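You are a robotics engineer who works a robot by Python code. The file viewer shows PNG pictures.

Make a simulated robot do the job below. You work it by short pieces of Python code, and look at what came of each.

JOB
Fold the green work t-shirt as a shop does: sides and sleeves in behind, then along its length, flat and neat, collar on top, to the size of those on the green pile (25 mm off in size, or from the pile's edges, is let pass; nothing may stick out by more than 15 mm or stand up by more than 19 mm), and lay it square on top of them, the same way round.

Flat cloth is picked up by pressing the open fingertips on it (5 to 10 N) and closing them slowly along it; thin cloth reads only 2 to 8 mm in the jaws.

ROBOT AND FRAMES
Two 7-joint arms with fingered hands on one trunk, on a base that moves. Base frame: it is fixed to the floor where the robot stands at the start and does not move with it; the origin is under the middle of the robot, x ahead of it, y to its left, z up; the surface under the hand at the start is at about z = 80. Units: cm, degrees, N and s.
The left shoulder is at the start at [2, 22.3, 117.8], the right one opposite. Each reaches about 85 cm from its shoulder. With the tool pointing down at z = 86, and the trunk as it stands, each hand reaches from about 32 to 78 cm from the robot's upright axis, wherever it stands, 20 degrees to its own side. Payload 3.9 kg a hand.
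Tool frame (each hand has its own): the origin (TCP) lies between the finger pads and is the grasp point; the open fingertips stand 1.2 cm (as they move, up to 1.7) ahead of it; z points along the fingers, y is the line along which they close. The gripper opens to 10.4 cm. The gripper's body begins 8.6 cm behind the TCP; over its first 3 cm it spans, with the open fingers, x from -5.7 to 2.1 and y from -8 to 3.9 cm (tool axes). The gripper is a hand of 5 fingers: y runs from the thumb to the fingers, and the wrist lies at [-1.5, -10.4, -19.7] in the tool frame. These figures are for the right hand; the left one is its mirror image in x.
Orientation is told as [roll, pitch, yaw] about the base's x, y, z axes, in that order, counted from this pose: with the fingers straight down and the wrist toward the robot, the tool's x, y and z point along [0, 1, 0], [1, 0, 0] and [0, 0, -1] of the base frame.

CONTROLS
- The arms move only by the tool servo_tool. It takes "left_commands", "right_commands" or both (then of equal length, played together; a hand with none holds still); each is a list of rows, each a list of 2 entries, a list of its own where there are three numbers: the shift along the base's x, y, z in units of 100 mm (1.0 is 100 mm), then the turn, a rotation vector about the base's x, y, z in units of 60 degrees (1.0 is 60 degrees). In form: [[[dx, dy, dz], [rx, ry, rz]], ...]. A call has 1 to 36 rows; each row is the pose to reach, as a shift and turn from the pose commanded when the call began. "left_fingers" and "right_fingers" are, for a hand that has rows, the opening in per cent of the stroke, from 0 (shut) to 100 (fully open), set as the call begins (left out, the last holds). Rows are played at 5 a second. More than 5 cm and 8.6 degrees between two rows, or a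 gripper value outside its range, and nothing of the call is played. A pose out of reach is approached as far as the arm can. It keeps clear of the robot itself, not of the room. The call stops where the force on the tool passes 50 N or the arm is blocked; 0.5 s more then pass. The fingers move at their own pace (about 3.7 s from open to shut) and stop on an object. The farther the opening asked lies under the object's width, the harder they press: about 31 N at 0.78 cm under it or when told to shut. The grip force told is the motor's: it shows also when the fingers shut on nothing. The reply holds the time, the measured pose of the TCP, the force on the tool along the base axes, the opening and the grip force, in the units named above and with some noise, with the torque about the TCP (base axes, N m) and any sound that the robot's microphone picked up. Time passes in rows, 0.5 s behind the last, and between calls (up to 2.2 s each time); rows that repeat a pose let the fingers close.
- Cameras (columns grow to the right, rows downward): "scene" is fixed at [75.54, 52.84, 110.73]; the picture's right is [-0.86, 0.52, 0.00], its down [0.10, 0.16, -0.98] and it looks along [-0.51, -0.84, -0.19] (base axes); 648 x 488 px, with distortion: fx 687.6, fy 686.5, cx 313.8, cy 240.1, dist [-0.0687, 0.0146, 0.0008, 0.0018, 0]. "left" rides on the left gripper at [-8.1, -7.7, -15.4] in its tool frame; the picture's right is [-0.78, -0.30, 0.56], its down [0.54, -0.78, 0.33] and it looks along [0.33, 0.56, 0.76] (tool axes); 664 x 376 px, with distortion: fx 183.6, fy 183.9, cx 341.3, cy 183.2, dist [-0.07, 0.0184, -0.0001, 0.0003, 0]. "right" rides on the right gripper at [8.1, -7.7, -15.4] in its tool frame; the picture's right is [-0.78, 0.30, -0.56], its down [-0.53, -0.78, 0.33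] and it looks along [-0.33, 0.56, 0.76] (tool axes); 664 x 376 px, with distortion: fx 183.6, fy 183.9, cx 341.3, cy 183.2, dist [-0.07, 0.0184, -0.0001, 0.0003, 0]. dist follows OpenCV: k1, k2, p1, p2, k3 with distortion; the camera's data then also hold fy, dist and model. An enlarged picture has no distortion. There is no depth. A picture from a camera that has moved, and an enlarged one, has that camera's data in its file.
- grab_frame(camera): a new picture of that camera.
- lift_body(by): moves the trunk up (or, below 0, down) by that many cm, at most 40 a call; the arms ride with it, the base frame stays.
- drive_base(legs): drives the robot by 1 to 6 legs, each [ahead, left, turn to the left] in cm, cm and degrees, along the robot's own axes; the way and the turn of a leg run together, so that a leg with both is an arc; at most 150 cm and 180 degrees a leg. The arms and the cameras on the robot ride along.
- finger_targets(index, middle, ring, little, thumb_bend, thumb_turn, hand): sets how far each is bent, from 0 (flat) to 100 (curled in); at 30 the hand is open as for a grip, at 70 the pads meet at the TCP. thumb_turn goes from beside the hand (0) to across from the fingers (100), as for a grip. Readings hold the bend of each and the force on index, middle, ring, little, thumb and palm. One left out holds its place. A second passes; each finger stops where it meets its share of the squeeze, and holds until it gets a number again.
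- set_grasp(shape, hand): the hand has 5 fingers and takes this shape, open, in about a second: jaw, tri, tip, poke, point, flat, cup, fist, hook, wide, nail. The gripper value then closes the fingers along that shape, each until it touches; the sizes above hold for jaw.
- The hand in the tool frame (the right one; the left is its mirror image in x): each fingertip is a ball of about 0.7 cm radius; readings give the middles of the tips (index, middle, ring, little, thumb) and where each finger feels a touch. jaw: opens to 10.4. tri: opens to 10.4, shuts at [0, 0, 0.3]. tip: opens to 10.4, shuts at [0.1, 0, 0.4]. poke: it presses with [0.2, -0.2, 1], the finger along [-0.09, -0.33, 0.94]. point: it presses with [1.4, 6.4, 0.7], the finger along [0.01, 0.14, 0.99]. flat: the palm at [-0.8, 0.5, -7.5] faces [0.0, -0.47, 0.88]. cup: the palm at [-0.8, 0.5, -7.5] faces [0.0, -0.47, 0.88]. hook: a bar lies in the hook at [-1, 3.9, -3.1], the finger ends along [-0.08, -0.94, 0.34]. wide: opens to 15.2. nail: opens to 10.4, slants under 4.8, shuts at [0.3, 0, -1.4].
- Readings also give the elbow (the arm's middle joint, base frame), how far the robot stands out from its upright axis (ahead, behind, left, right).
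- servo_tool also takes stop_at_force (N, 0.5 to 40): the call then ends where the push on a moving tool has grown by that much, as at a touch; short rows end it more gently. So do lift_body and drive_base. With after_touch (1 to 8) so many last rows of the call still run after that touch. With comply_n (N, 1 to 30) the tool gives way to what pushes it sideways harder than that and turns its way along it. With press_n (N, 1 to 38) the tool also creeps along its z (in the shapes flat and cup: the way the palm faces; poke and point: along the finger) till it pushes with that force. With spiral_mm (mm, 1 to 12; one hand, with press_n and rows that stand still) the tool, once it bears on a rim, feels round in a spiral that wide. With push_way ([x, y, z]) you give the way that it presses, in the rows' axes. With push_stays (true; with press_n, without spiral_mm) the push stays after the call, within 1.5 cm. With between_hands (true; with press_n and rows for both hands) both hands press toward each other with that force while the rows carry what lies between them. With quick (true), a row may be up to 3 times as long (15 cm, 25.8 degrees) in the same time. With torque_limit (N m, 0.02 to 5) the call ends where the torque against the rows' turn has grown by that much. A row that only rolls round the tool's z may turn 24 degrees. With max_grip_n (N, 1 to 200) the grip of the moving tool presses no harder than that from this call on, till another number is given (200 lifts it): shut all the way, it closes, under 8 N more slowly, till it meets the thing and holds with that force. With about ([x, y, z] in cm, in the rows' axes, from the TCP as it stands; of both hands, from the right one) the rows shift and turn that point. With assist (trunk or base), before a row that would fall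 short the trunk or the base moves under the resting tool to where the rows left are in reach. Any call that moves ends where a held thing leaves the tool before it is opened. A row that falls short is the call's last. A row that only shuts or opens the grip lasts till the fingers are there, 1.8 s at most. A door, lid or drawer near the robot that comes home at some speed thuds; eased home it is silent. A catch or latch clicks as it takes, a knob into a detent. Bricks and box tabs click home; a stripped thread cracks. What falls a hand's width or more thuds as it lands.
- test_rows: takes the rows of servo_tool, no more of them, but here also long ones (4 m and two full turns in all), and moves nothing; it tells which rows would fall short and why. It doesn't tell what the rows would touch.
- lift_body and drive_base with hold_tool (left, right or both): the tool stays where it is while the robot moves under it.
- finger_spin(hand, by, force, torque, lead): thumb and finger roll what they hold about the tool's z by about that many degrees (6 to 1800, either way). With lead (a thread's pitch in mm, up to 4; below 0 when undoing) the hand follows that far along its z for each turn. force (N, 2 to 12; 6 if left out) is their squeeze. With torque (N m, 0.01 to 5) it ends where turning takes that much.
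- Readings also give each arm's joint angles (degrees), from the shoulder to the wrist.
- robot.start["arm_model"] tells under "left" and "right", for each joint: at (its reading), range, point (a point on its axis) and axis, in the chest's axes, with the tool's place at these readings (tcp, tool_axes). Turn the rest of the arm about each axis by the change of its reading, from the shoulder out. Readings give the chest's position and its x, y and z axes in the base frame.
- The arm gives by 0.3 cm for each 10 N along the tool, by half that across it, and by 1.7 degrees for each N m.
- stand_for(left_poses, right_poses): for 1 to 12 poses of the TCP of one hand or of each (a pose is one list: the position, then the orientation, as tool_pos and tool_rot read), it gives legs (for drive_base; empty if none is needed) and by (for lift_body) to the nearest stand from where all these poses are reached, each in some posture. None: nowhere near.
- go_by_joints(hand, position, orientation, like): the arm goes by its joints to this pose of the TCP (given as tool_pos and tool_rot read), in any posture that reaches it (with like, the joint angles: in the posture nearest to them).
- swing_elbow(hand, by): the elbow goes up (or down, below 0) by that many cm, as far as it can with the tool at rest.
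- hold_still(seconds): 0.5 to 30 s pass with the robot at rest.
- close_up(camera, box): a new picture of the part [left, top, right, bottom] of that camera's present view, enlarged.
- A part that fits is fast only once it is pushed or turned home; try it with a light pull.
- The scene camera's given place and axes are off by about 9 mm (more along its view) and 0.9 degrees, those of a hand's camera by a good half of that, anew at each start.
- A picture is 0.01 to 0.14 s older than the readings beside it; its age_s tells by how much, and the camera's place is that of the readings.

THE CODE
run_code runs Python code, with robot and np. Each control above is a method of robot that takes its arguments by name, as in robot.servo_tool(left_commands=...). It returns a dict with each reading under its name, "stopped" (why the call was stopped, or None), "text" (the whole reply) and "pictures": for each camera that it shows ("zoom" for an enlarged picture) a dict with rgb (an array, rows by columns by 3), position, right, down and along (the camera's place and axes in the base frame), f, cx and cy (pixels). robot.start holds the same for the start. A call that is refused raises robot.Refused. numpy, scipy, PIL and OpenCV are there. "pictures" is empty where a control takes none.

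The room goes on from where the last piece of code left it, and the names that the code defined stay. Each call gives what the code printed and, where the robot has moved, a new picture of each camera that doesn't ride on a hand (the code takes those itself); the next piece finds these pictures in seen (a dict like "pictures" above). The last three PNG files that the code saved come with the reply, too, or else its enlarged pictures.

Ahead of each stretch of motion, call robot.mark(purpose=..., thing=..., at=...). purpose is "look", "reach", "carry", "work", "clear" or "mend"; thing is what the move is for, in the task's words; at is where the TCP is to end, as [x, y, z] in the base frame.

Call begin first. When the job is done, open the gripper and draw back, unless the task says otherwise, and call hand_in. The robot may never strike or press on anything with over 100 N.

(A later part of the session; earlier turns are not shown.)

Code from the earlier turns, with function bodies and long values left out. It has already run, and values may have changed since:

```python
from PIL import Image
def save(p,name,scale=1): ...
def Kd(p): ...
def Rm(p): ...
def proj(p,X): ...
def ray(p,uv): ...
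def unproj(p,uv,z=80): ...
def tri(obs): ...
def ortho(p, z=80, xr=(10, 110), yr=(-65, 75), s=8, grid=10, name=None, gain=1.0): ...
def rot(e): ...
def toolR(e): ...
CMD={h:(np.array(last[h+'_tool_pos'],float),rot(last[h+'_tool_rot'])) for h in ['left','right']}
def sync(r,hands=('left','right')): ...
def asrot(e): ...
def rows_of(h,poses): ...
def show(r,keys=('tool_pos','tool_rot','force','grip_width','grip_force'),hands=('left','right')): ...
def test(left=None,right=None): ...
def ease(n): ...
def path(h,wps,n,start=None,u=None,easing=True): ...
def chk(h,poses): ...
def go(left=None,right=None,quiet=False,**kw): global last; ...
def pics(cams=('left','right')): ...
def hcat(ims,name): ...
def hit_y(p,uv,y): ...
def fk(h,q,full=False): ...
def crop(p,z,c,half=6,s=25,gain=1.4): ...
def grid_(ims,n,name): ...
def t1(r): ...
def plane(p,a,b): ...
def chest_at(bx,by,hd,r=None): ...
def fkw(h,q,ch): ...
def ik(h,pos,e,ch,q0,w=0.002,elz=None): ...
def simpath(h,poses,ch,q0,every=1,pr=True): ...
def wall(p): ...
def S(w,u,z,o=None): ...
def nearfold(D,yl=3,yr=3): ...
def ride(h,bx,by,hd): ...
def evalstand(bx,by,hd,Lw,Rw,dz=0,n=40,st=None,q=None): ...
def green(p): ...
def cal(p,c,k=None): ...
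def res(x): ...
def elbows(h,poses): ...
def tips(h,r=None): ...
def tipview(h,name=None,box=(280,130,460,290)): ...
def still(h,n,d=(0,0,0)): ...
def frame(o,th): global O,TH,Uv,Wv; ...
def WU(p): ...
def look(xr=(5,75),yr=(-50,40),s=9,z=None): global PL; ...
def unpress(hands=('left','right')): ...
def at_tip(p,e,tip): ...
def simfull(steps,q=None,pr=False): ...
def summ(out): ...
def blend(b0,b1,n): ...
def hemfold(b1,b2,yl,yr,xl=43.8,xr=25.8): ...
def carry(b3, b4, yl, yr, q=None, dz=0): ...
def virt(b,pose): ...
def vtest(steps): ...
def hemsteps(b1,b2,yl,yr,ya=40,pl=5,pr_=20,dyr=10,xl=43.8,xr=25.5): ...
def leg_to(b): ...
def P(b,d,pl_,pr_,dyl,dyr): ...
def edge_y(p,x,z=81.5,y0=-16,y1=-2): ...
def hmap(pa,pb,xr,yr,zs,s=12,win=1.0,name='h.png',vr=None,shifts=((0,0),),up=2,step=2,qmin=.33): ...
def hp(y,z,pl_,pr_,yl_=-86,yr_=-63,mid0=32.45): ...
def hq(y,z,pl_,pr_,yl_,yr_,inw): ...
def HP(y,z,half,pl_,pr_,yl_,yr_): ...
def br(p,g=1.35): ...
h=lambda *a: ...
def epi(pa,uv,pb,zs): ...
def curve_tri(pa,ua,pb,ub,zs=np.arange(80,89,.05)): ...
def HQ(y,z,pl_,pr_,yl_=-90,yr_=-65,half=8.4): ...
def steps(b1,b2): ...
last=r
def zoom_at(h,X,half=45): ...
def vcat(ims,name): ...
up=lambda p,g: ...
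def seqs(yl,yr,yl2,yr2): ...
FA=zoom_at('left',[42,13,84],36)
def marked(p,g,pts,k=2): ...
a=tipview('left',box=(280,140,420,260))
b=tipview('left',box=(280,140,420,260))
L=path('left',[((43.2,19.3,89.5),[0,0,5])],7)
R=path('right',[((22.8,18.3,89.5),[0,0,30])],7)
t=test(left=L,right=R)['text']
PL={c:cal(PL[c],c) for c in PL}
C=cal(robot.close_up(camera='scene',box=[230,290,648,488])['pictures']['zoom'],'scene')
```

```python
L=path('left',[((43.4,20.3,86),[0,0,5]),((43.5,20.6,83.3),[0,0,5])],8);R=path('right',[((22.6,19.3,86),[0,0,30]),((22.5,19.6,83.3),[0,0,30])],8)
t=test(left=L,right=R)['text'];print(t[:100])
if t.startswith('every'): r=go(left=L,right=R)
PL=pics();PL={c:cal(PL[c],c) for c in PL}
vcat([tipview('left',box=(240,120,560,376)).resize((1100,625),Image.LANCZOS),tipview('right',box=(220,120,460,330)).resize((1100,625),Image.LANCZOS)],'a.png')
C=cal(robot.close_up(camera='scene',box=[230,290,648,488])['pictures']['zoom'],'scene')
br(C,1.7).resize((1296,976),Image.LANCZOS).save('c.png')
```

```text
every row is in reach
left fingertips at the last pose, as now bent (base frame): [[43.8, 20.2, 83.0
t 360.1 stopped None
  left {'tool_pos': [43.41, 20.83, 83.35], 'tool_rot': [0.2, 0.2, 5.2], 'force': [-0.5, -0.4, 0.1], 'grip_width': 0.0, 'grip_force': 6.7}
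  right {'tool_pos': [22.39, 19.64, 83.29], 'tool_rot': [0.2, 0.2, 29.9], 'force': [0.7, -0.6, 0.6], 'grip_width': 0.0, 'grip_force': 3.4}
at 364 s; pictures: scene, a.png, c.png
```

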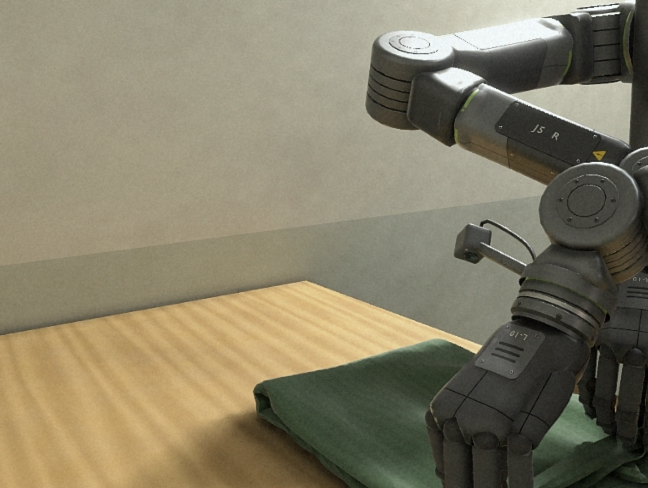

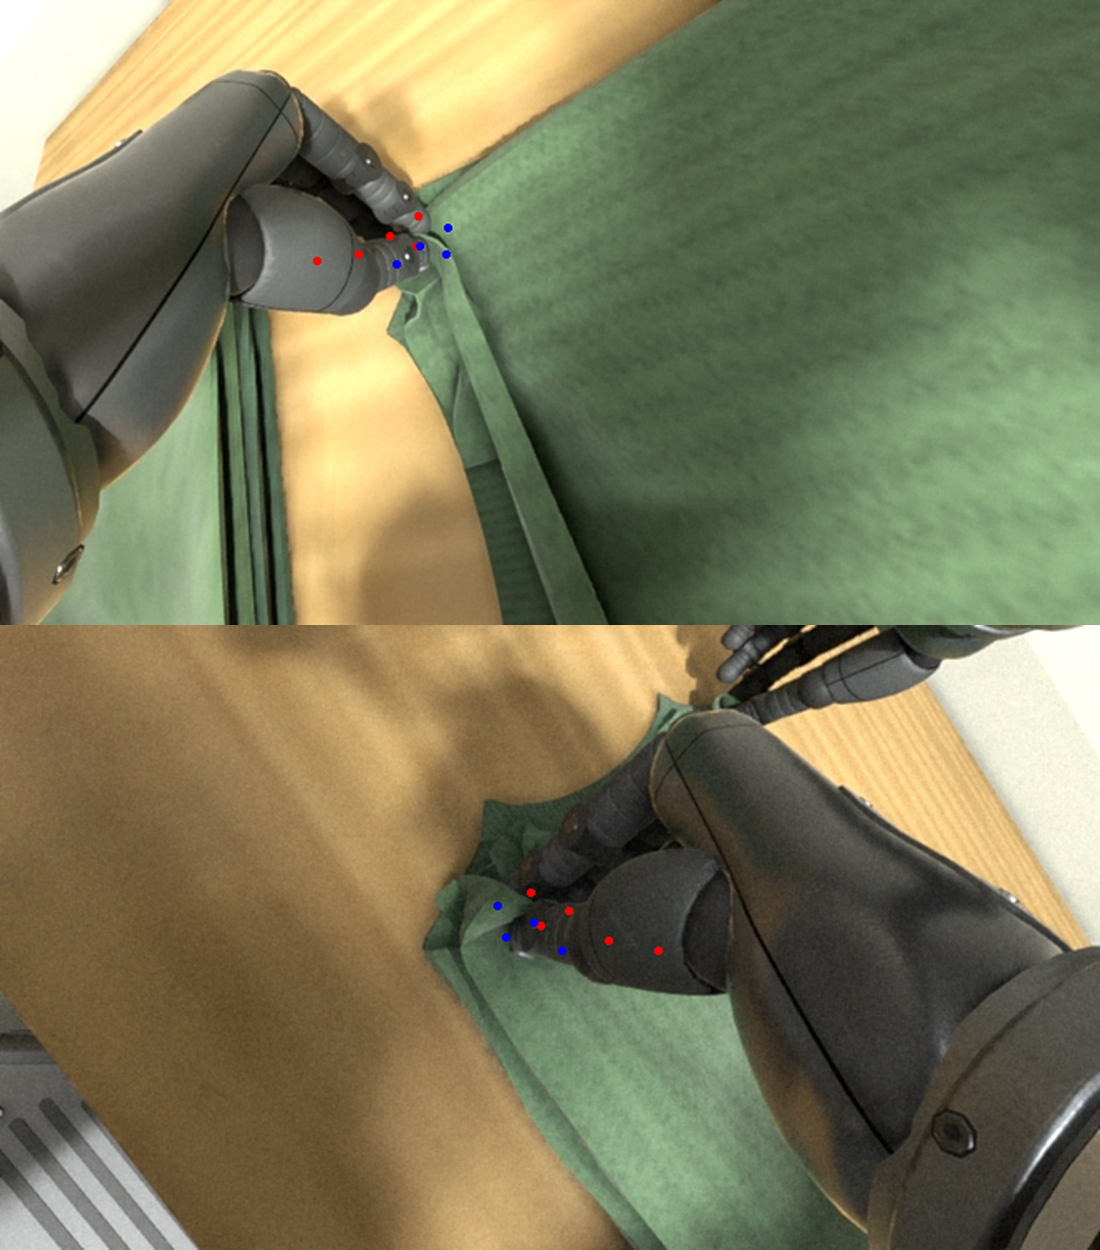

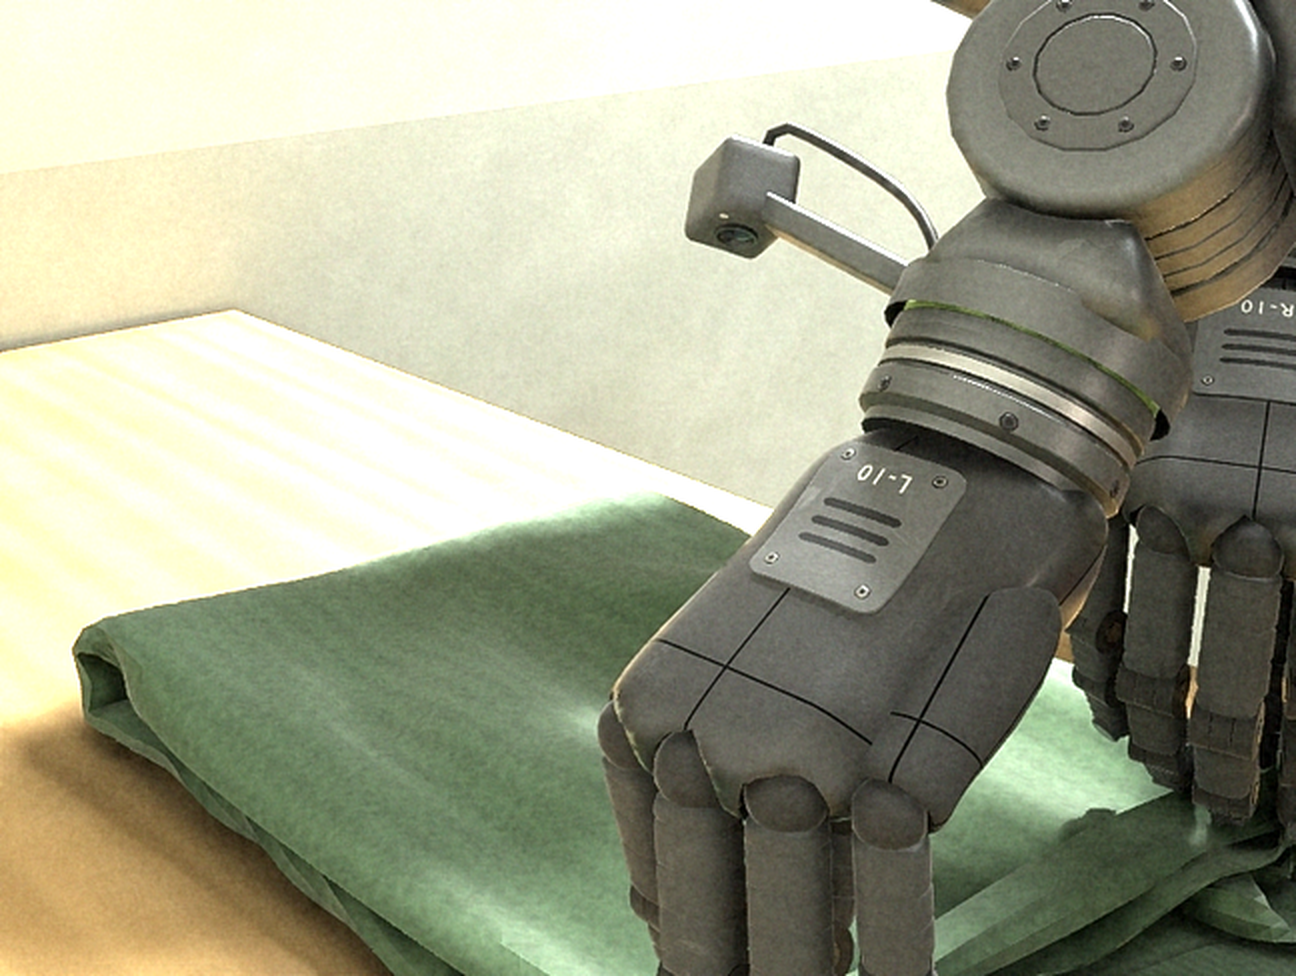

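```python
robot.mark(purpose='clear',thing='folded t-shirt',at=[42,24,95])
r=go(left=still('left',4,(0,0.2,0.3)),right=still('right',4,(0,0.2,0.3)),left_fingers=25,right_fingers=25,max_grip_n=200,quiet=True)
L=path('left',[((43.5,21.6,87.5),[0,0,3]),((43,24,95),[0,0,-65])],14);R=path('right',[((22.5,20.2,87.5),[0,0,28]),((28,-1,95),[0,0,0])],14)
t=test(left=L,right=R)['text'];print(t[:100])
if t.startswith('every'): r=go(left=L,right=R,left_fingers=60,right_fingers=60)
look(xr=(12,55),yr=(-18,32),s=14,z=82)
C=cal(robot.close_up(camera='scene',box=[230,290,648,488])['pictures']['zoom'],'scene')
br(C,1.6).resize((1296,976),Image.LANCZOS).save('c.png')
```

```text
every row is in reach
left fingertips at the last pose, as now bent (base frame): [[43.2, 22.1, 94.7
t 369.5 stopped None
  left {'tool_pos': [42.97, 24.18, 95.09], 'tool_rot': [-0.2, -0.1, -65.0], 'force': [-0.2, 0.2, -0.6], 'grip_width': 6.09, 'grip_force': 0.1}
  right {'tool_pos': [27.94, -0.98, 94.98], 'tool_rot': [0.2, -0.1, 0.2], 'force': [0.3, -0.5, 0.2], 'grip_width': 6.15, 'grip_force': 0.0}
at 370 s; pictures: scene, g.png, o.png, c.png
```

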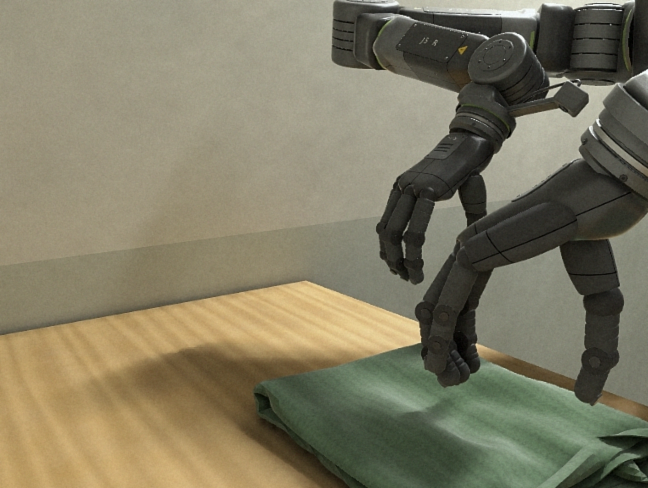

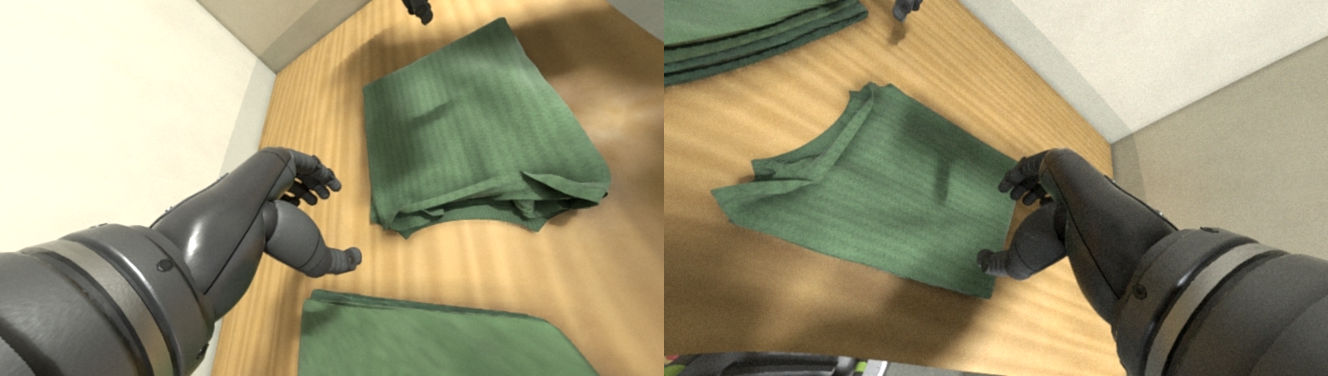

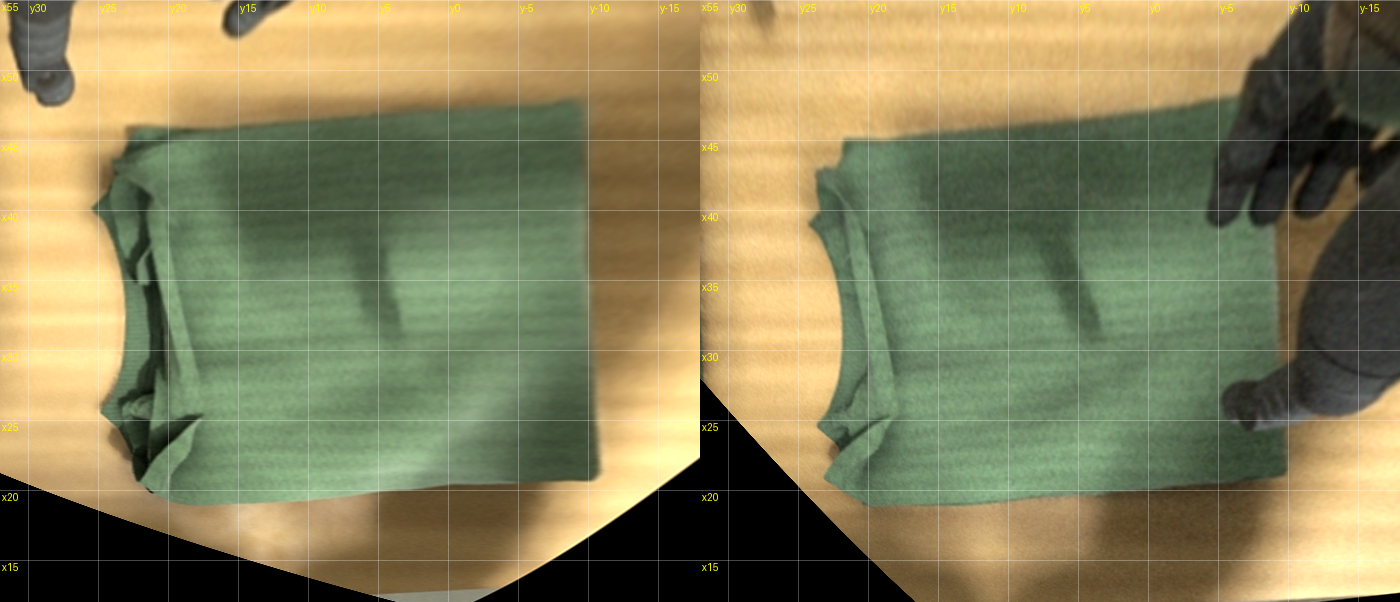

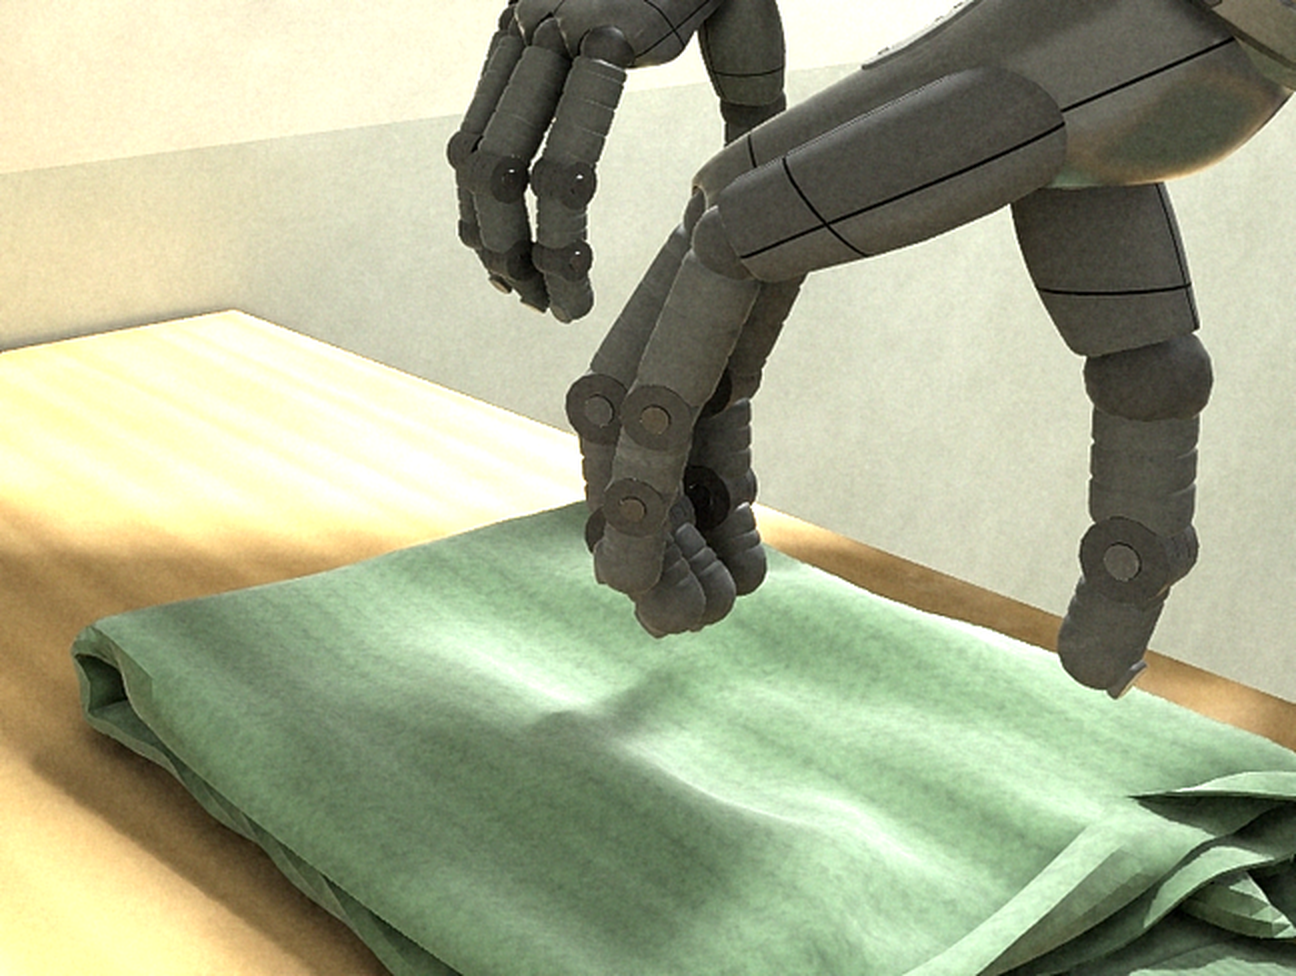

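```python
A=cal(robot.close_up(camera='left',box=[350,5,630,250])['pictures']['zoom'],'left')
B=cal(robot.close_up(camera='right',box=[35,70,370,305])['pictures']['zoom'],'right')
Z,Q=hmap(A,B,(17,50),(-13,27),np.arange(80,86.5,.15),s=9,win=1.6,up=2)
A=cal(robot.close_up(camera='left',box=[360,140,620,260])['pictures']['zoom'],'left')
B=cal(robot.close_up(camera='right',box=[35,70,260,240])['pictures']['zoom'],'right')
br(A,1.6).resize((1328,754),Image.LANCZOS).save('a.png');br(B,1.7).resize((1328,754),Image.LANCZOS).save('b.png')
```

```text
at 370 s; pictures: h.png, a.png, b.png
```

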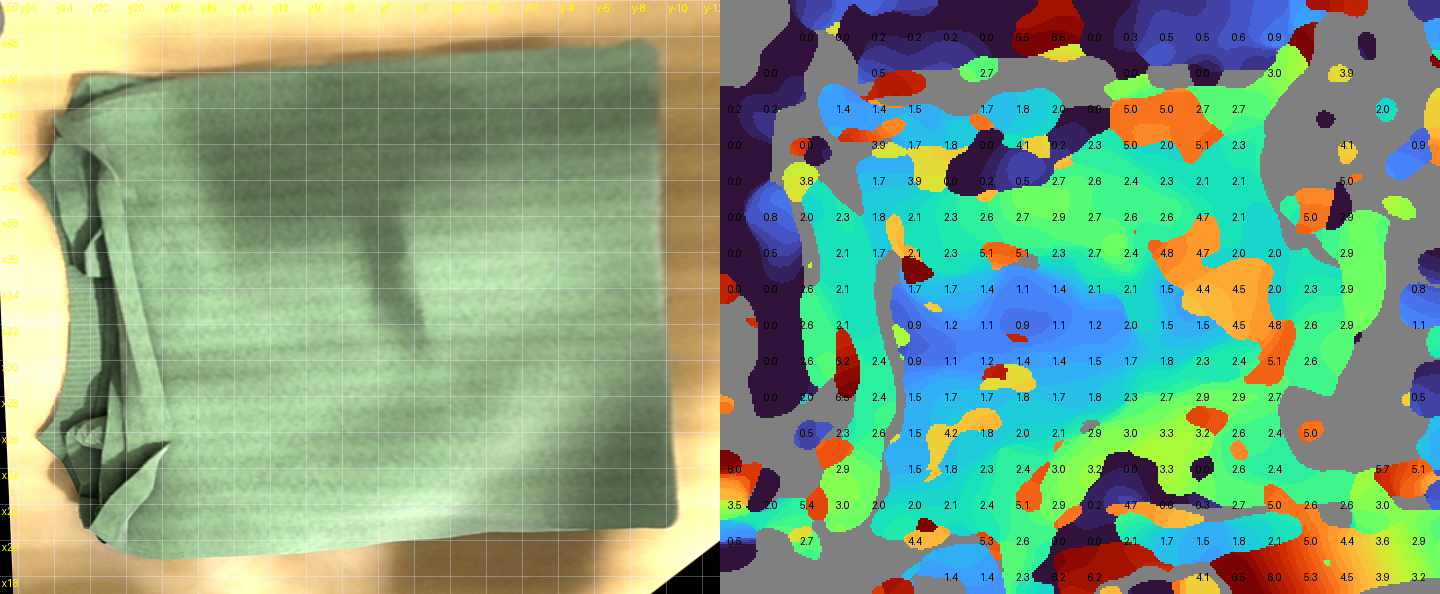

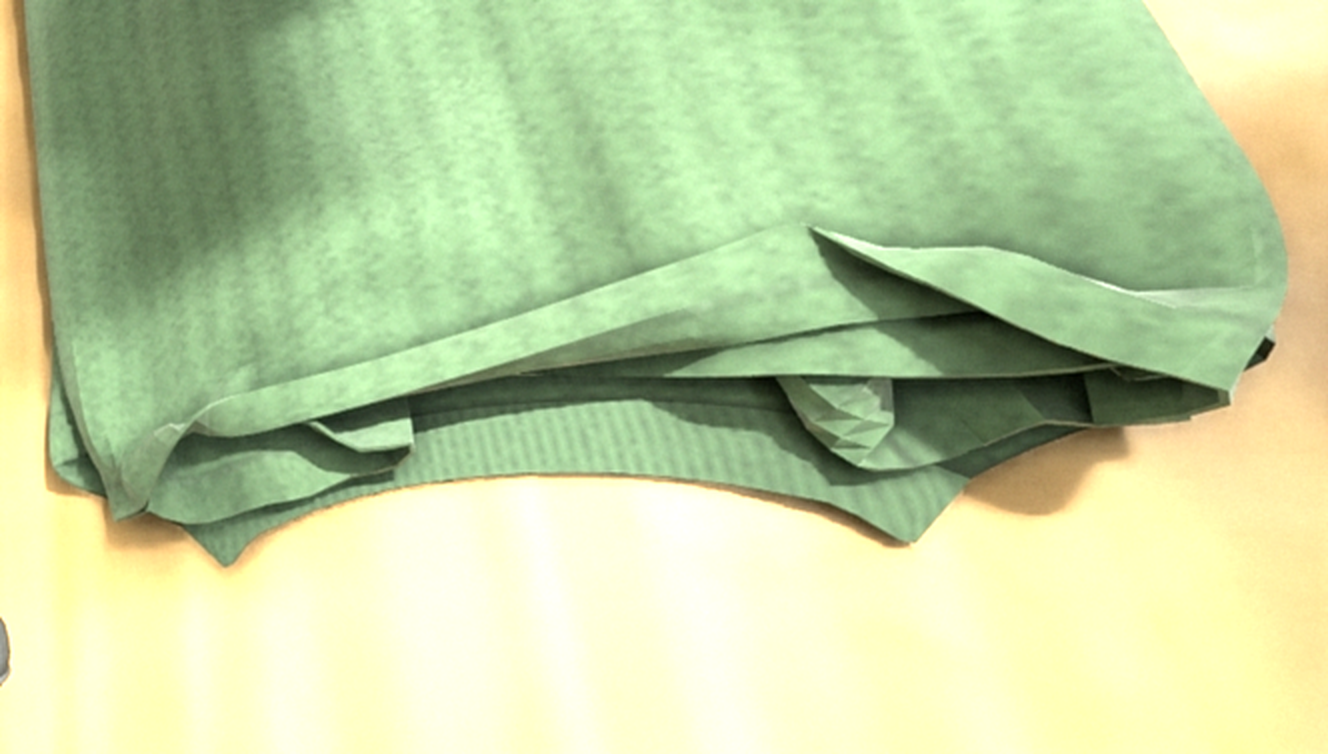

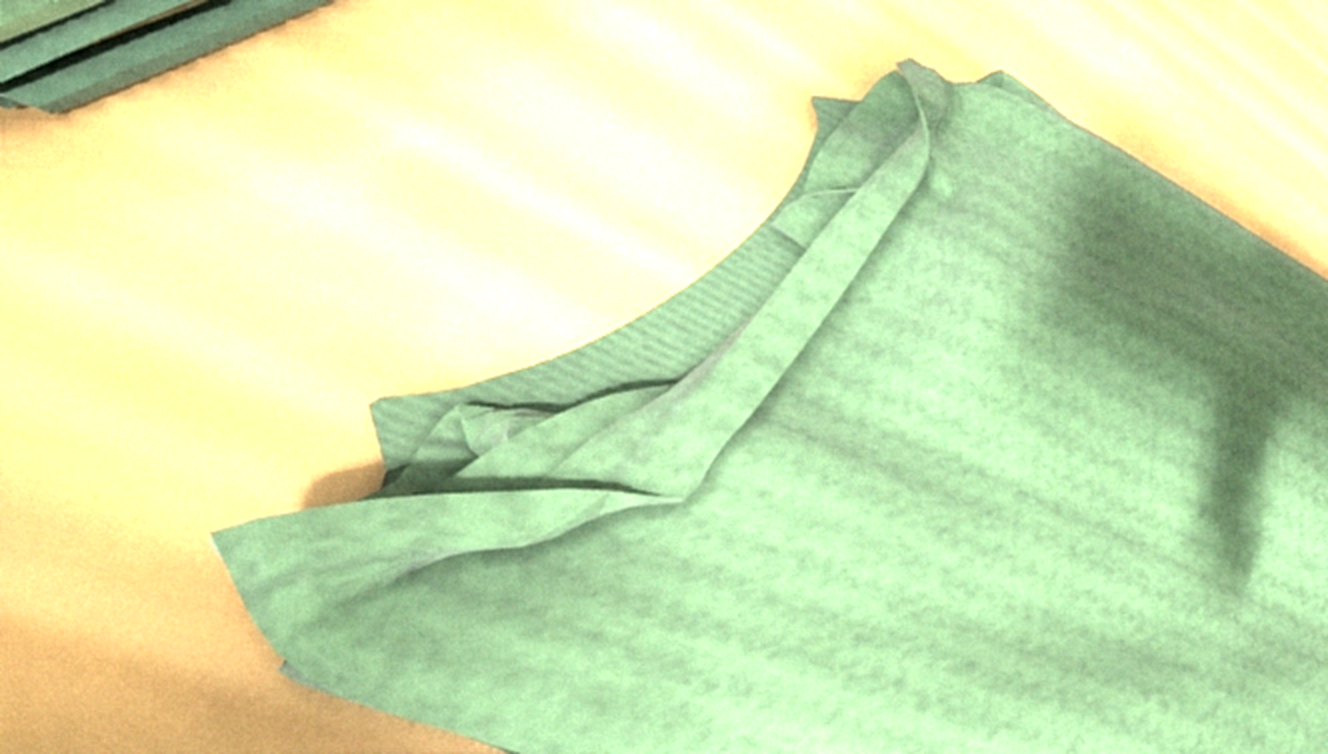

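```python
C0=zoom_at('scene',[45,-6,82],45)
robot.mark(purpose='work',thing='folded t-shirt (press the fold, smooth the hem)',at=[39.3,-6.8,82.2])
pl,el=at_tip((28.2,14.5,82.15),[0,-7,0],(0,-6,0.2));print(pl)
L=path('left',[(pl+[1,1.5,6],[0,-7,-8]),(pl,el)],14)
R=path('right',[((39.3,-6.6,87.5),[0,0,0]),((39.3,-6.8,82.8),[0,0,0])],14)
t=test(left=L,right=R)['text'];print(t[:300])
if t.startswith('every'):
    r=go(left=L,right=R,left_fingers=100,right_fingers=100)
    r=go(right=still('right',7),press_n=10);unpress(('right',))
print(tips('left').round(1),tips('right').round(1))
tipview('left',box=(240,120,560,376)).resize((1100,625),Image.LANCZOS).save('a.png')
C=zoom_at('scene',[45,-6,82],45)
hcat([br(C0,1.6),br(C,1.6)],'c.png')
```

```text
[34.13090304 14.5        83.07972529]
every row is in reach
left fingertips at the last pose, as now bent (base frame): [[37.9, 14.1, 83.2], [37.9, 15.8, 83.2], [37.8, 17.5, 83.6], [38.0, 19.0, 84.8], [30.2, 14.7, 82.4]]
right fingertips at the last pose, as now bent (base frame): [[43.1, -6.1, 82.4], [43.1, -7.8, 82.4], [43.2, -9.5, 82
t 373.4 stopped None
  left {'tool_pos': [34.05, 14.65, 83.16], 'tool_rot': [0.2, -7.0, -0.1], 'force': [-0.3, -0.2, 0.1], 'grip_width': 10.29, 'grip_force': 0.0}
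  right {'tool_pos': [39.29, -6.8, 82.75], 'tool_rot': [0.1, -0.1, 0.2], 'force': [0.3, -0.8, 0.8], 'grip_width': 10.38, 'grip_force': 0.0}
t 375.3 stopped None
  left {'tool_pos': [33.99, 14.66, 83.18], 'tool_rot': [0.2, -7.0, -0.1], 'force': [-0.2, -0.2, -0.1], 'grip_width': 10.29, 'grip_force': 0.1}
  right {'tool_pos': [39.37, -6.66, 81.68], 'tool_rot': [0.1, -1.0, 0.2], 'force': [-0.4, -1.8, 8.0], 'grip_width': 10.2, 'grip_force': 0.0}
[[39.6 14.  83.5]
 [39.8 15.8 83.5]
 [39.9 17.4 83.9]
 [39.4 19.  85.8]
 [28.1 14.6 82.2]] [[ 45.2  -6.   81.5]
 [ 45.4  -7.7  81.4]
 [ 45.2  -9.5  81.6]
 [ 45.1 -10.9  83.7]
 [ 33.4  -6.7  81.3]]
at 376 s; pictures: scene, a.png, c.png
```

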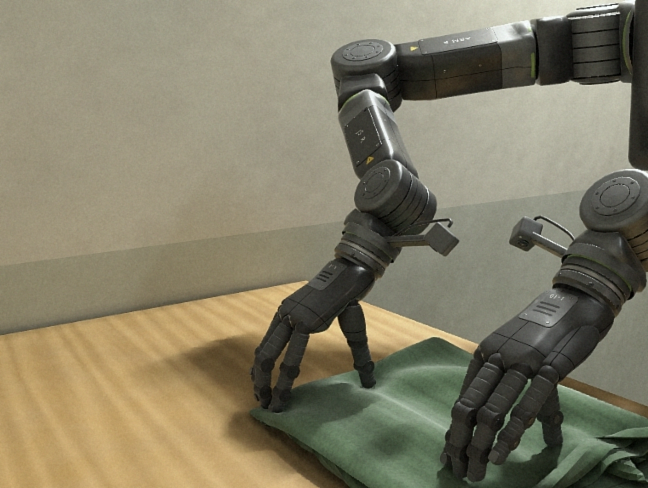

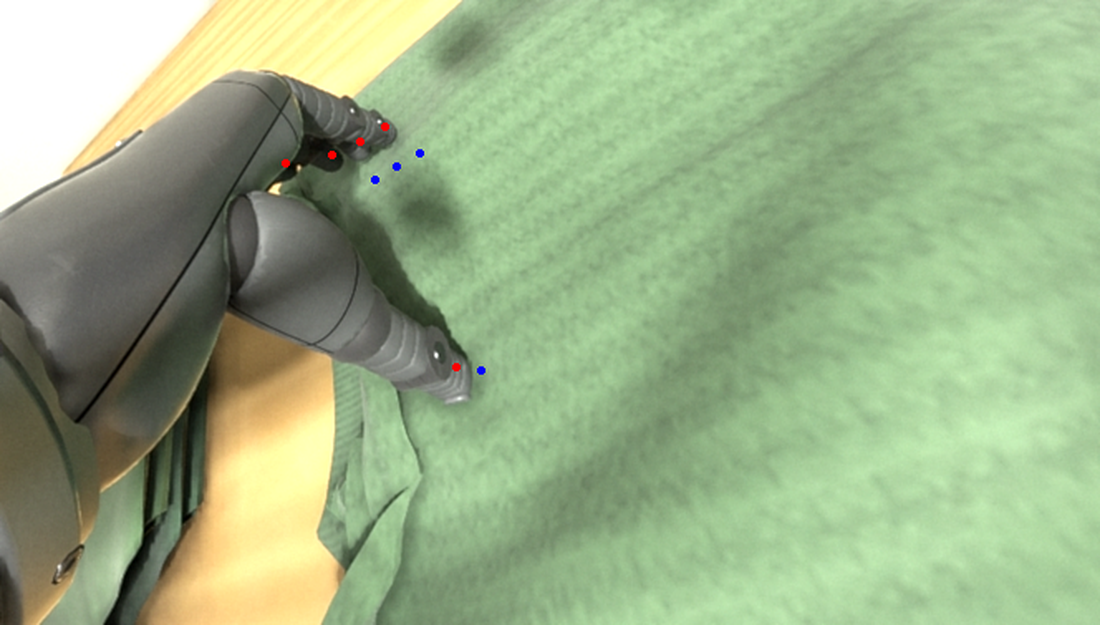

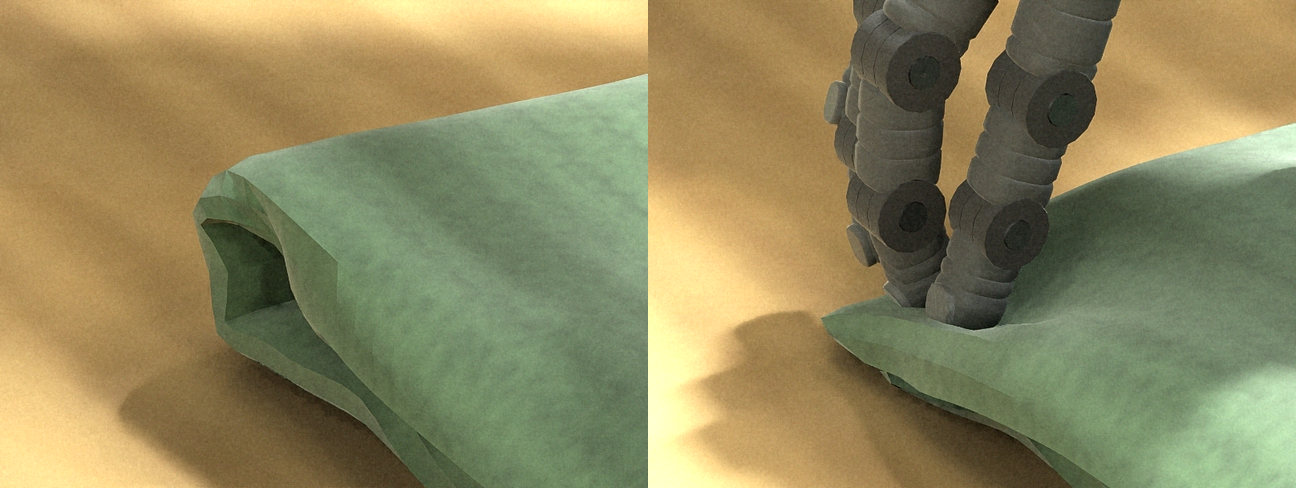

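```python
robot.mark(purpose='work',thing='hem of the t-shirt (smooth the lip)',at=[33.6,25,84])
p0,e0=CMD['left']
L=path('left',[(p0+[-0.3,6,-0.05],e0),(p0+[-0.5,9,0.35],e0),(p0+[-0.5,10.8,1.2],e0),(p0+[-0.5,11,4.5],e0)],16,u=[0,.42,.65,.8,1])
r=go(left=L)
A=cal(robot.close_up(camera='left',box=[330,130,640,376])['pictures']['zoom'],'left')
B=cal(robot.close_up(camera='right',box=[0,0,260,240])['pictures']['zoom'],'right')
br(A,1.6).resize((1328,754),Image.LANCZOS).save('a.png');br(B,1.7).resize((1328,754),Image.LANCZOS).save('b.png')
C=cal(robot.close_up(camera='scene',box=[430,350,648,488])['pictures']['zoom'],'scene');br(C,1.6).save('c.png')
```

```text
t 379.1 stopped None
  left {'tool_pos': [33.51, 25.73, 87.7], 'tool_rot': [0.1, -7.0, -0.1], 'force': [-0.3, -0.2, -0.5], 'grip_width': 10.29, 'grip_force': 0.0}
  right {'tool_pos': [39.4, -6.67, 81.7], 'tool_rot': [0.0, -1.1, 0.1], 'force': [0.9, -1.9, 7.8], 'grip_width': 9.45, 'grip_force': 0.0}
at 382 s; pictures: scene, a.png, b.png, c.png
```

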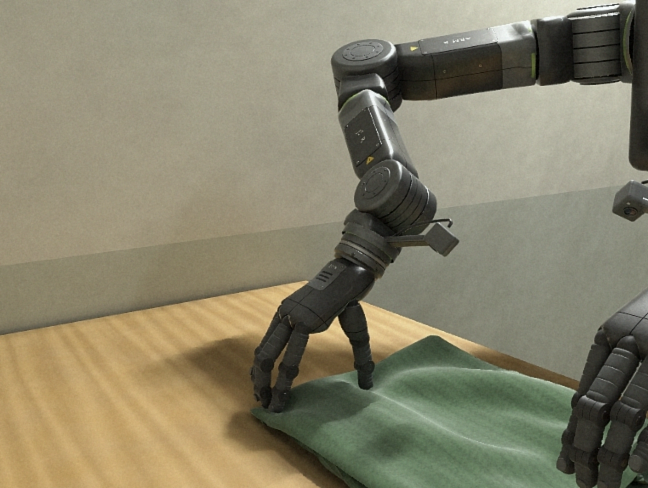

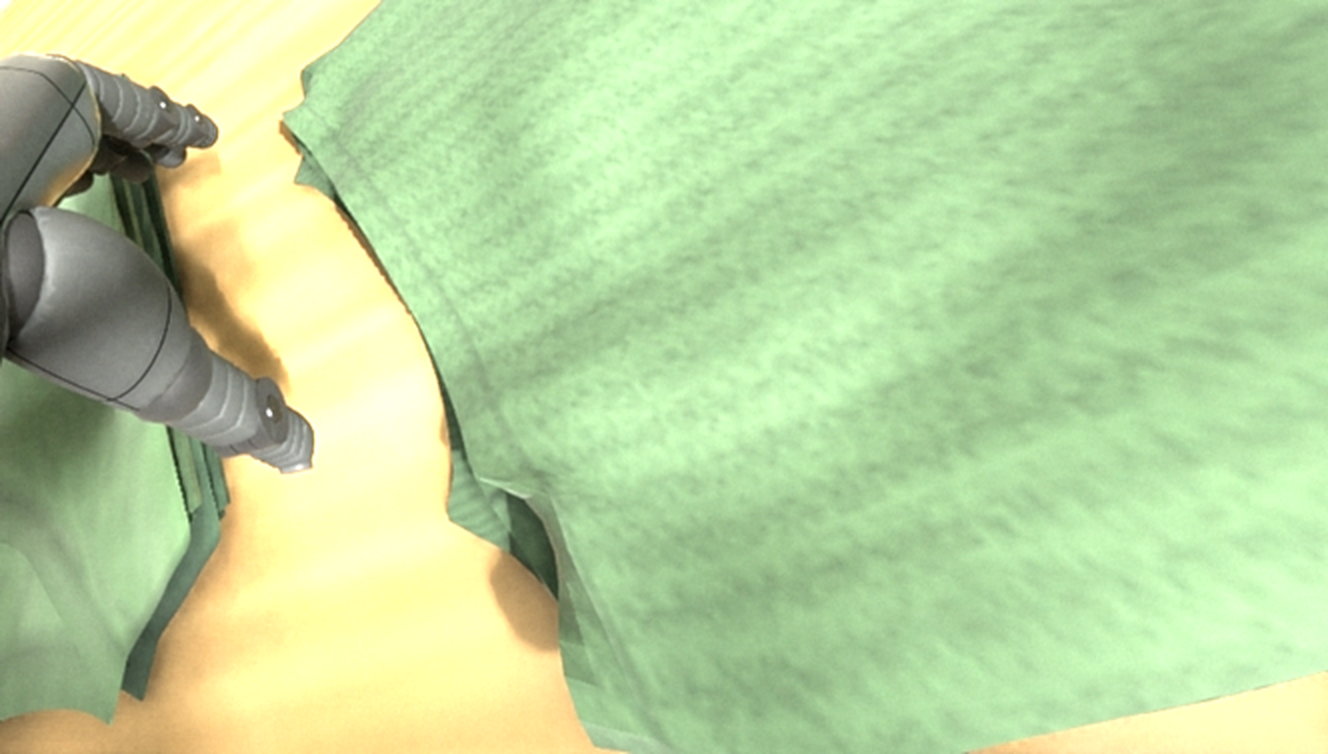

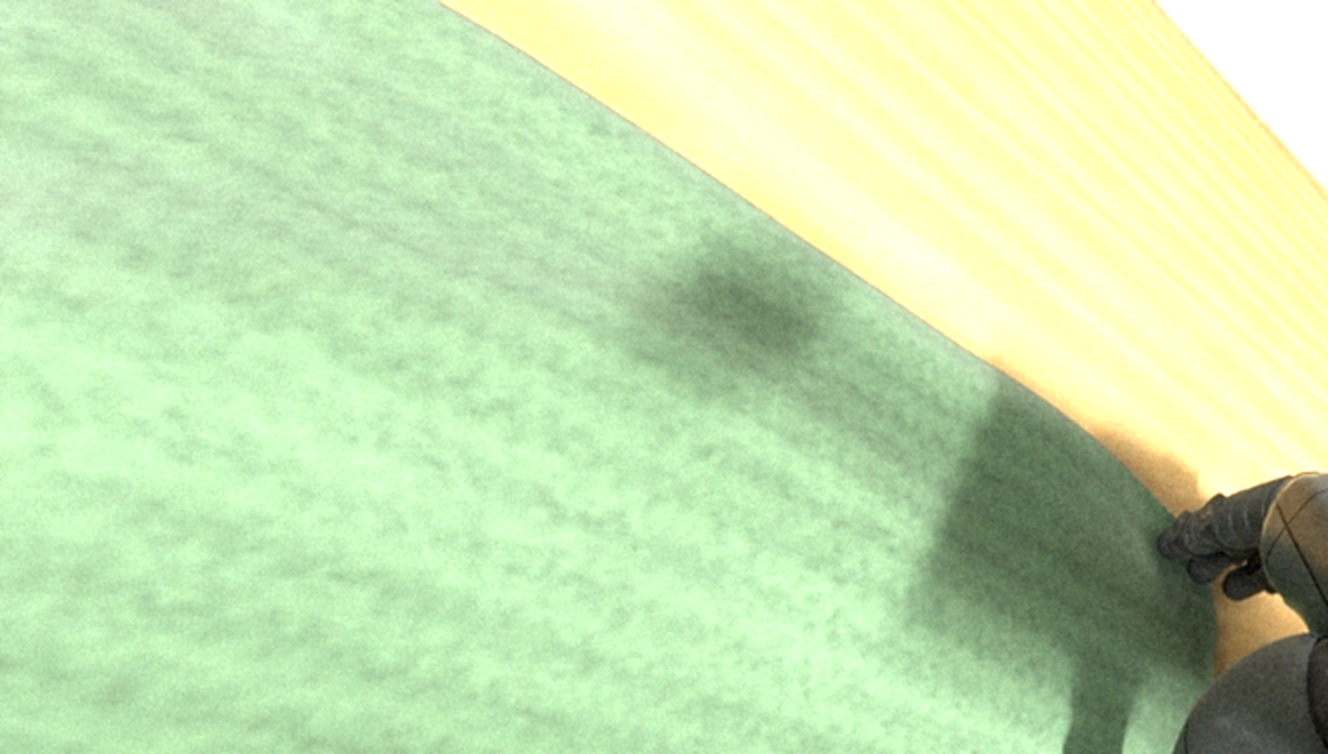

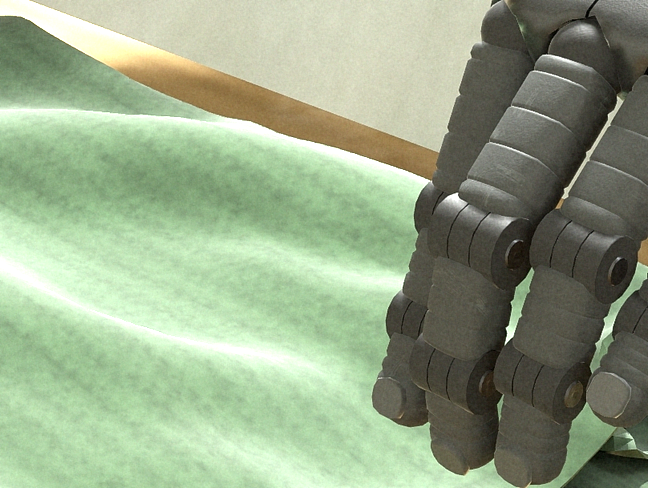

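```python
def Rz2(a): a=np.radians(a);return np.array([[np.cos(a),-np.sin(a)],[np.sin(a),np.cos(a)]])
c0=np.array([33.3,7.2])
def turn(pl,pr,yl,yr,phi,c1,n,zl=81.9,zr=81.8):
    L=[];R=[]
    for t in ease(n):
        c=c0+(np.array(c1)-c0)*t;M=Rz2(phi*t)
        L.append((np.r_[c+M@(np.array(pl)-c0),zl],[0,0,yl+phi*t]));R.append((np.r_[c+M@(np.array(pr)-c0),zr],[0,0,yr+phi*t]))
    return L,R
b=tuple(last['robot x, y, heading'])
for phi,c1,yl,yr in [(-88,(43,7),10,20),(-75,(43,7),5,8),(-65,(42,7),3,3)]:
    pl=(33,16.5);pr=(29.8,-6.2)
    L,R=turn(pl,pr,yl,yr,phi,c1,6)
    st=[(b,(np.r_[pl,81.9],[0,0,yl]),(np.r_[pr,81.8],[0,0,yr]))]+[(b,l,r_) for l,r_ in zip(L,R)]
    th=92.7+phi;u=Rz2(th)@[1,0];v=Rz2(th)@[0,1];f=np.array(c1)-16*u
    st+=[(b,(L[-1][0]+[0,0,6],L[-1][1]),(R[-1][0]+[0,0,6],R[-1][1]))]
    for z in (88,81.6): st+=[(b,(np.r_[f+10.3*v,z],[0,0,th]),(np.r_[f-10.3*v,z],[0,0,th]))]
    for d,z in ((6,92),(18,105),(22,118)): st+=[(b,(np.r_[f+10.3*v+d*u,z],[0,0,th]),(np.r_[f-10.3*v+d*u,z],[0,0,th]))]
    o,q=simfull(st);print(phi,summ(o));print('   ',vtest(st)[:300])
```

```text
-88  l err 4.6 marg [81, 10, 51, 5, 66, 8, 79] r err 0.0 marg [55, 28, 25, 14, 81, 0, 16] wall 20.4 elz 88
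    left hand would fall short: row 6, 7, 8 (row 6: the arm is stretched; short by 1.3 cm and 5.0 degrees; another posture of the arm reaches the last pose; with assist the robot looks for a place from which the rows are in reach)
right hand would fall short: row 8 (row 8: the arm would meet the other a
-75  l err 2.9 marg [80, 11, 50, 5, 66, 0, 82] r err 0.0 marg [58, 33, 29, 21, 74, 0, 17] wall 18.9 elz 96
    left hand would fall short: row 7, 8 (row 7: the arm is stretched; short by 2.1 cm and 8.0 degrees; another posture of the arm reaches the last pose; with assist the robot looks for a place from which the rows are in reach)
-65  l err 0.4 marg [69, 12, 48, 5, 65, 0, 50] r err 0.0 marg [59, 39, 32, 22, 69, 0, 20] wall 17.7 elz 104
    every row is in reach
at 387 s; pictures: scene
```

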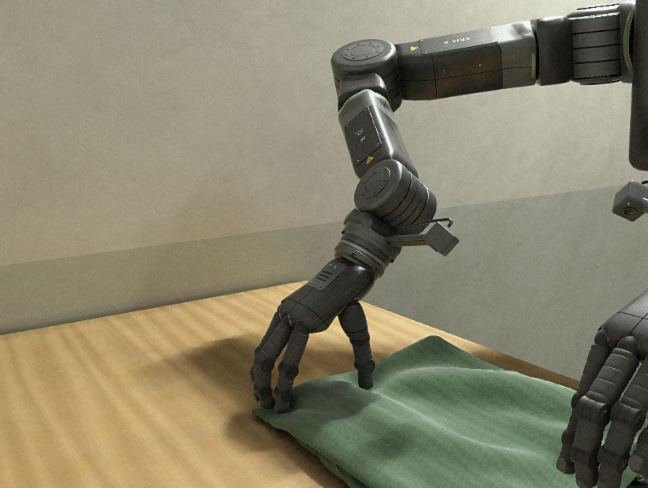

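```python
PU=np.array([np.cos(np.radians(3.9)),np.sin(np.radians(3.9))]);PV=np.array([-PU[1],PU[0]]);PC=np.array([22.3,46.5])
def PP(s,z,p=0,half=10.3,w=0,dy=0):
    c=PC+s*PU+w*PV
    return (np.r_[c+half*PV,z],[0,p,3.9-dy]),(np.r_[c-half*PV,z],[0,p,3.9+dy])
def laysteps(b,pe=0,p0=0):
    return [(b,)+PP(-4,119,p0),(b,)+PP(4,115,p0),(b,)+PP(15,105,(p0+pe)/2),(b,)+PP(26,94,pe),(b,)+PP(33.3,86,pe)]
for b in [(-1,12,20),(-1,12,30),(-1,12,40),(0,13,30),(-3,12,30)]:
    for pe in (0,-15):
        st=laysteps(b,pe);o,q=simfull([(b,)+PP(-8,110)]*3+st);print(b,pe,summ(o[3:]),[round(max(x['left']['err'],x['right']['err']),1) for x in o[3:]])
print(robot.stand_for(left_poses=[list(map(float,list(s[1][0])+s[1][1])) for s in laysteps(b)],right_poses=[list(map(float,list(s[2][0])+s[2][1])) for s in laysteps(b)]))
```

```text
(-1, 12, 20) 0  l err 0.0 marg [59, 52, 62, 21, 63, 26, 148] r err 0.0 marg [47, 6, 38, 40, 73, 0, 49] wall 61.3 elz 112 [0.0, 0.0, 0.0, 0.0, 0.0]
(-1, 12, 20) -15  l err 0.0 marg [59, 58, 62, 21, 63, 26, 140] r err 0.0 marg [47, 6, 27, 50, 73, 0, 49] wall 62.1 elz 110 [0.0, 0.0, 0.0, 0.0, 0.0]
(-1, 12, 30) 0  l err 0.1 marg [64, 23, 65, 6, 65, 30, 145] r err 0.0 marg [44, 14, 34, 44, 68, 0, 42] wall 61.7 elz 112 [0.0, 0.0, 0.0, 0.0, 0.1]
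(-1, 12, 30) -15  l err 0.0 marg [64, 42, 66, 27, 65, 30, 149] r err 0.0 marg [44, 14, 24, 44, 68, 0, 42] wall 63.6 elz 109 [0.0, 0.0, 0.0, 0.0, 0.0]
(-1, 12, 40) 0  l err 3.4 marg [69, 13, 69, 5, 68, 32, 145] r err 0.0 marg [42, 21, 29, 38, 61, 1, 36] wall 62.6 elz 113 [0.0, 0.0, 0.0, 0.0, 3.4]
(-1, 12, 40) -15  l err 0.5 marg [69, 15, 69, 6, 68, 32, 128] r err 0.0 marg [42, 21, 20, 36, 61, 1, 36] wall 65.4 elz 111 [0.0, 0.0, 0.0, 0.0, 0.5]
(0, 13, 30) 0  l err 0.0 marg [63, 33, 64, 24, 64, 30, 149] r err 0.0 marg [43, 14, 32, 42, 65, 1, 40] wall 62.0 elz 111 [0.0, 0.0, 0.0, 0.0, 0.0]
(0, 13, 30) -15  l err 0.0 marg [63, 45, 66, 24, 64, 30, 146] r err 0.0 marg [43, 14, 22, 41, 65, 1, 40] wall 64.2 elz 109 [0.0, 0.0, 0.0, 0.0, 0.0]
(-3, 12, 30) 0  l err 1.6 marg [66, 22, 66, 5, 67, 30, 146] r err 0.0 marg [45, 16, 35, 45, 69, 1, 45] wall 61.6 elz 113 [0.0, 0.0, 0.0, 0.0, 1.6]
(-3, 12, 30) -15  l err 0.0 marg [66, 35, 67, 29, 67, 30, 150] r err 0.0 marg [45, 16, 25, 45, 69, 1, 45] wall 62.9 elz 109 [0.0, 0.0, 0.0, 0.0, 0.0]
{'stopped': None, 'text': 'legs: None\nby: None', 'legs': None, 'by': None, 'pictures': {}}
at 388 s; pictures: scene
```

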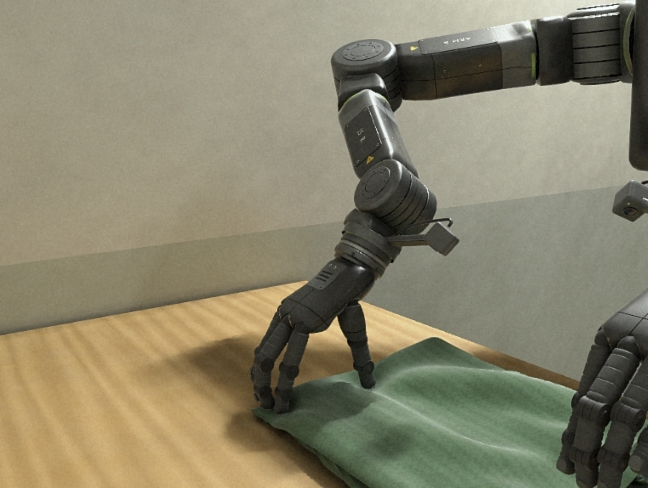

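```python
def T(st): return vtest(st).replace('\n',' | ')[:330]
for b in [(-1,12,20),(-1,12,26),(-1,12,20,6),(-1,12,26,6)]:
    for p0 in (0,-15):
        st=[(b,)+PP(5,100,p0,w=-15),(b,)+PP(0,118,p0,w=-12)]+laysteps(b,0,p0)
        print(b,p0,T(st))
```

```text
(-1, 12, 20) 0 every row is in reach
(-1, 12, 20) -15 left hand would fall short: row 1, 2, 3 (row 1: joint 4 at its end (1 is at the shoulder); short by 2.5 cm and 2.0 degrees; another posture of the arm reaches the last pose; with assist the robot looks for a place from which the rows are in reach) | right hand would fall short: row 3 (row 3: the arm would meet the robot's body; 
(-1, 12, 26) 0 every row is in reach
(-1, 12, 26) -15 left hand would fall short: row 2 (row 2: joint 4 at its end (1 is at the shoulder); short by 16.6 cm and 0.0 degrees; another posture of the arm reaches the last pose; with assist the robot looks for a place from which the rows are in reach)
(-1, 12, 20, 6) 0 every row is in reach
(-1, 12, 20, 6) -15 left hand would fall short: row 2, 3, 4 (row 2: joint 4 at its end (1 is at the shoulder); short by 19.0 cm and 0.0 degrees; another posture of the arm reaches the last pose; with assist the robot looks for a place from which the rows are in reach) | right hand would fall short: row 3 (row 3: the arm would meet the robot's body;
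(-1, 12, 26, 6) 0 every row is in reach
(-1, 12, 26, 6) -15 left hand would fall short: row 2, 3 (row 2: joint 4 at its end (1 is at the shoulder); short by 14.2 cm and 0.0 degrees; another posture of the arm reaches the last pose; with assist the robot looks for a place from which the rows are in reach) | right hand would fall short: row 3 (row 3: the arm would meet the robot's body; sh
at 388 s; pictures: scene
```

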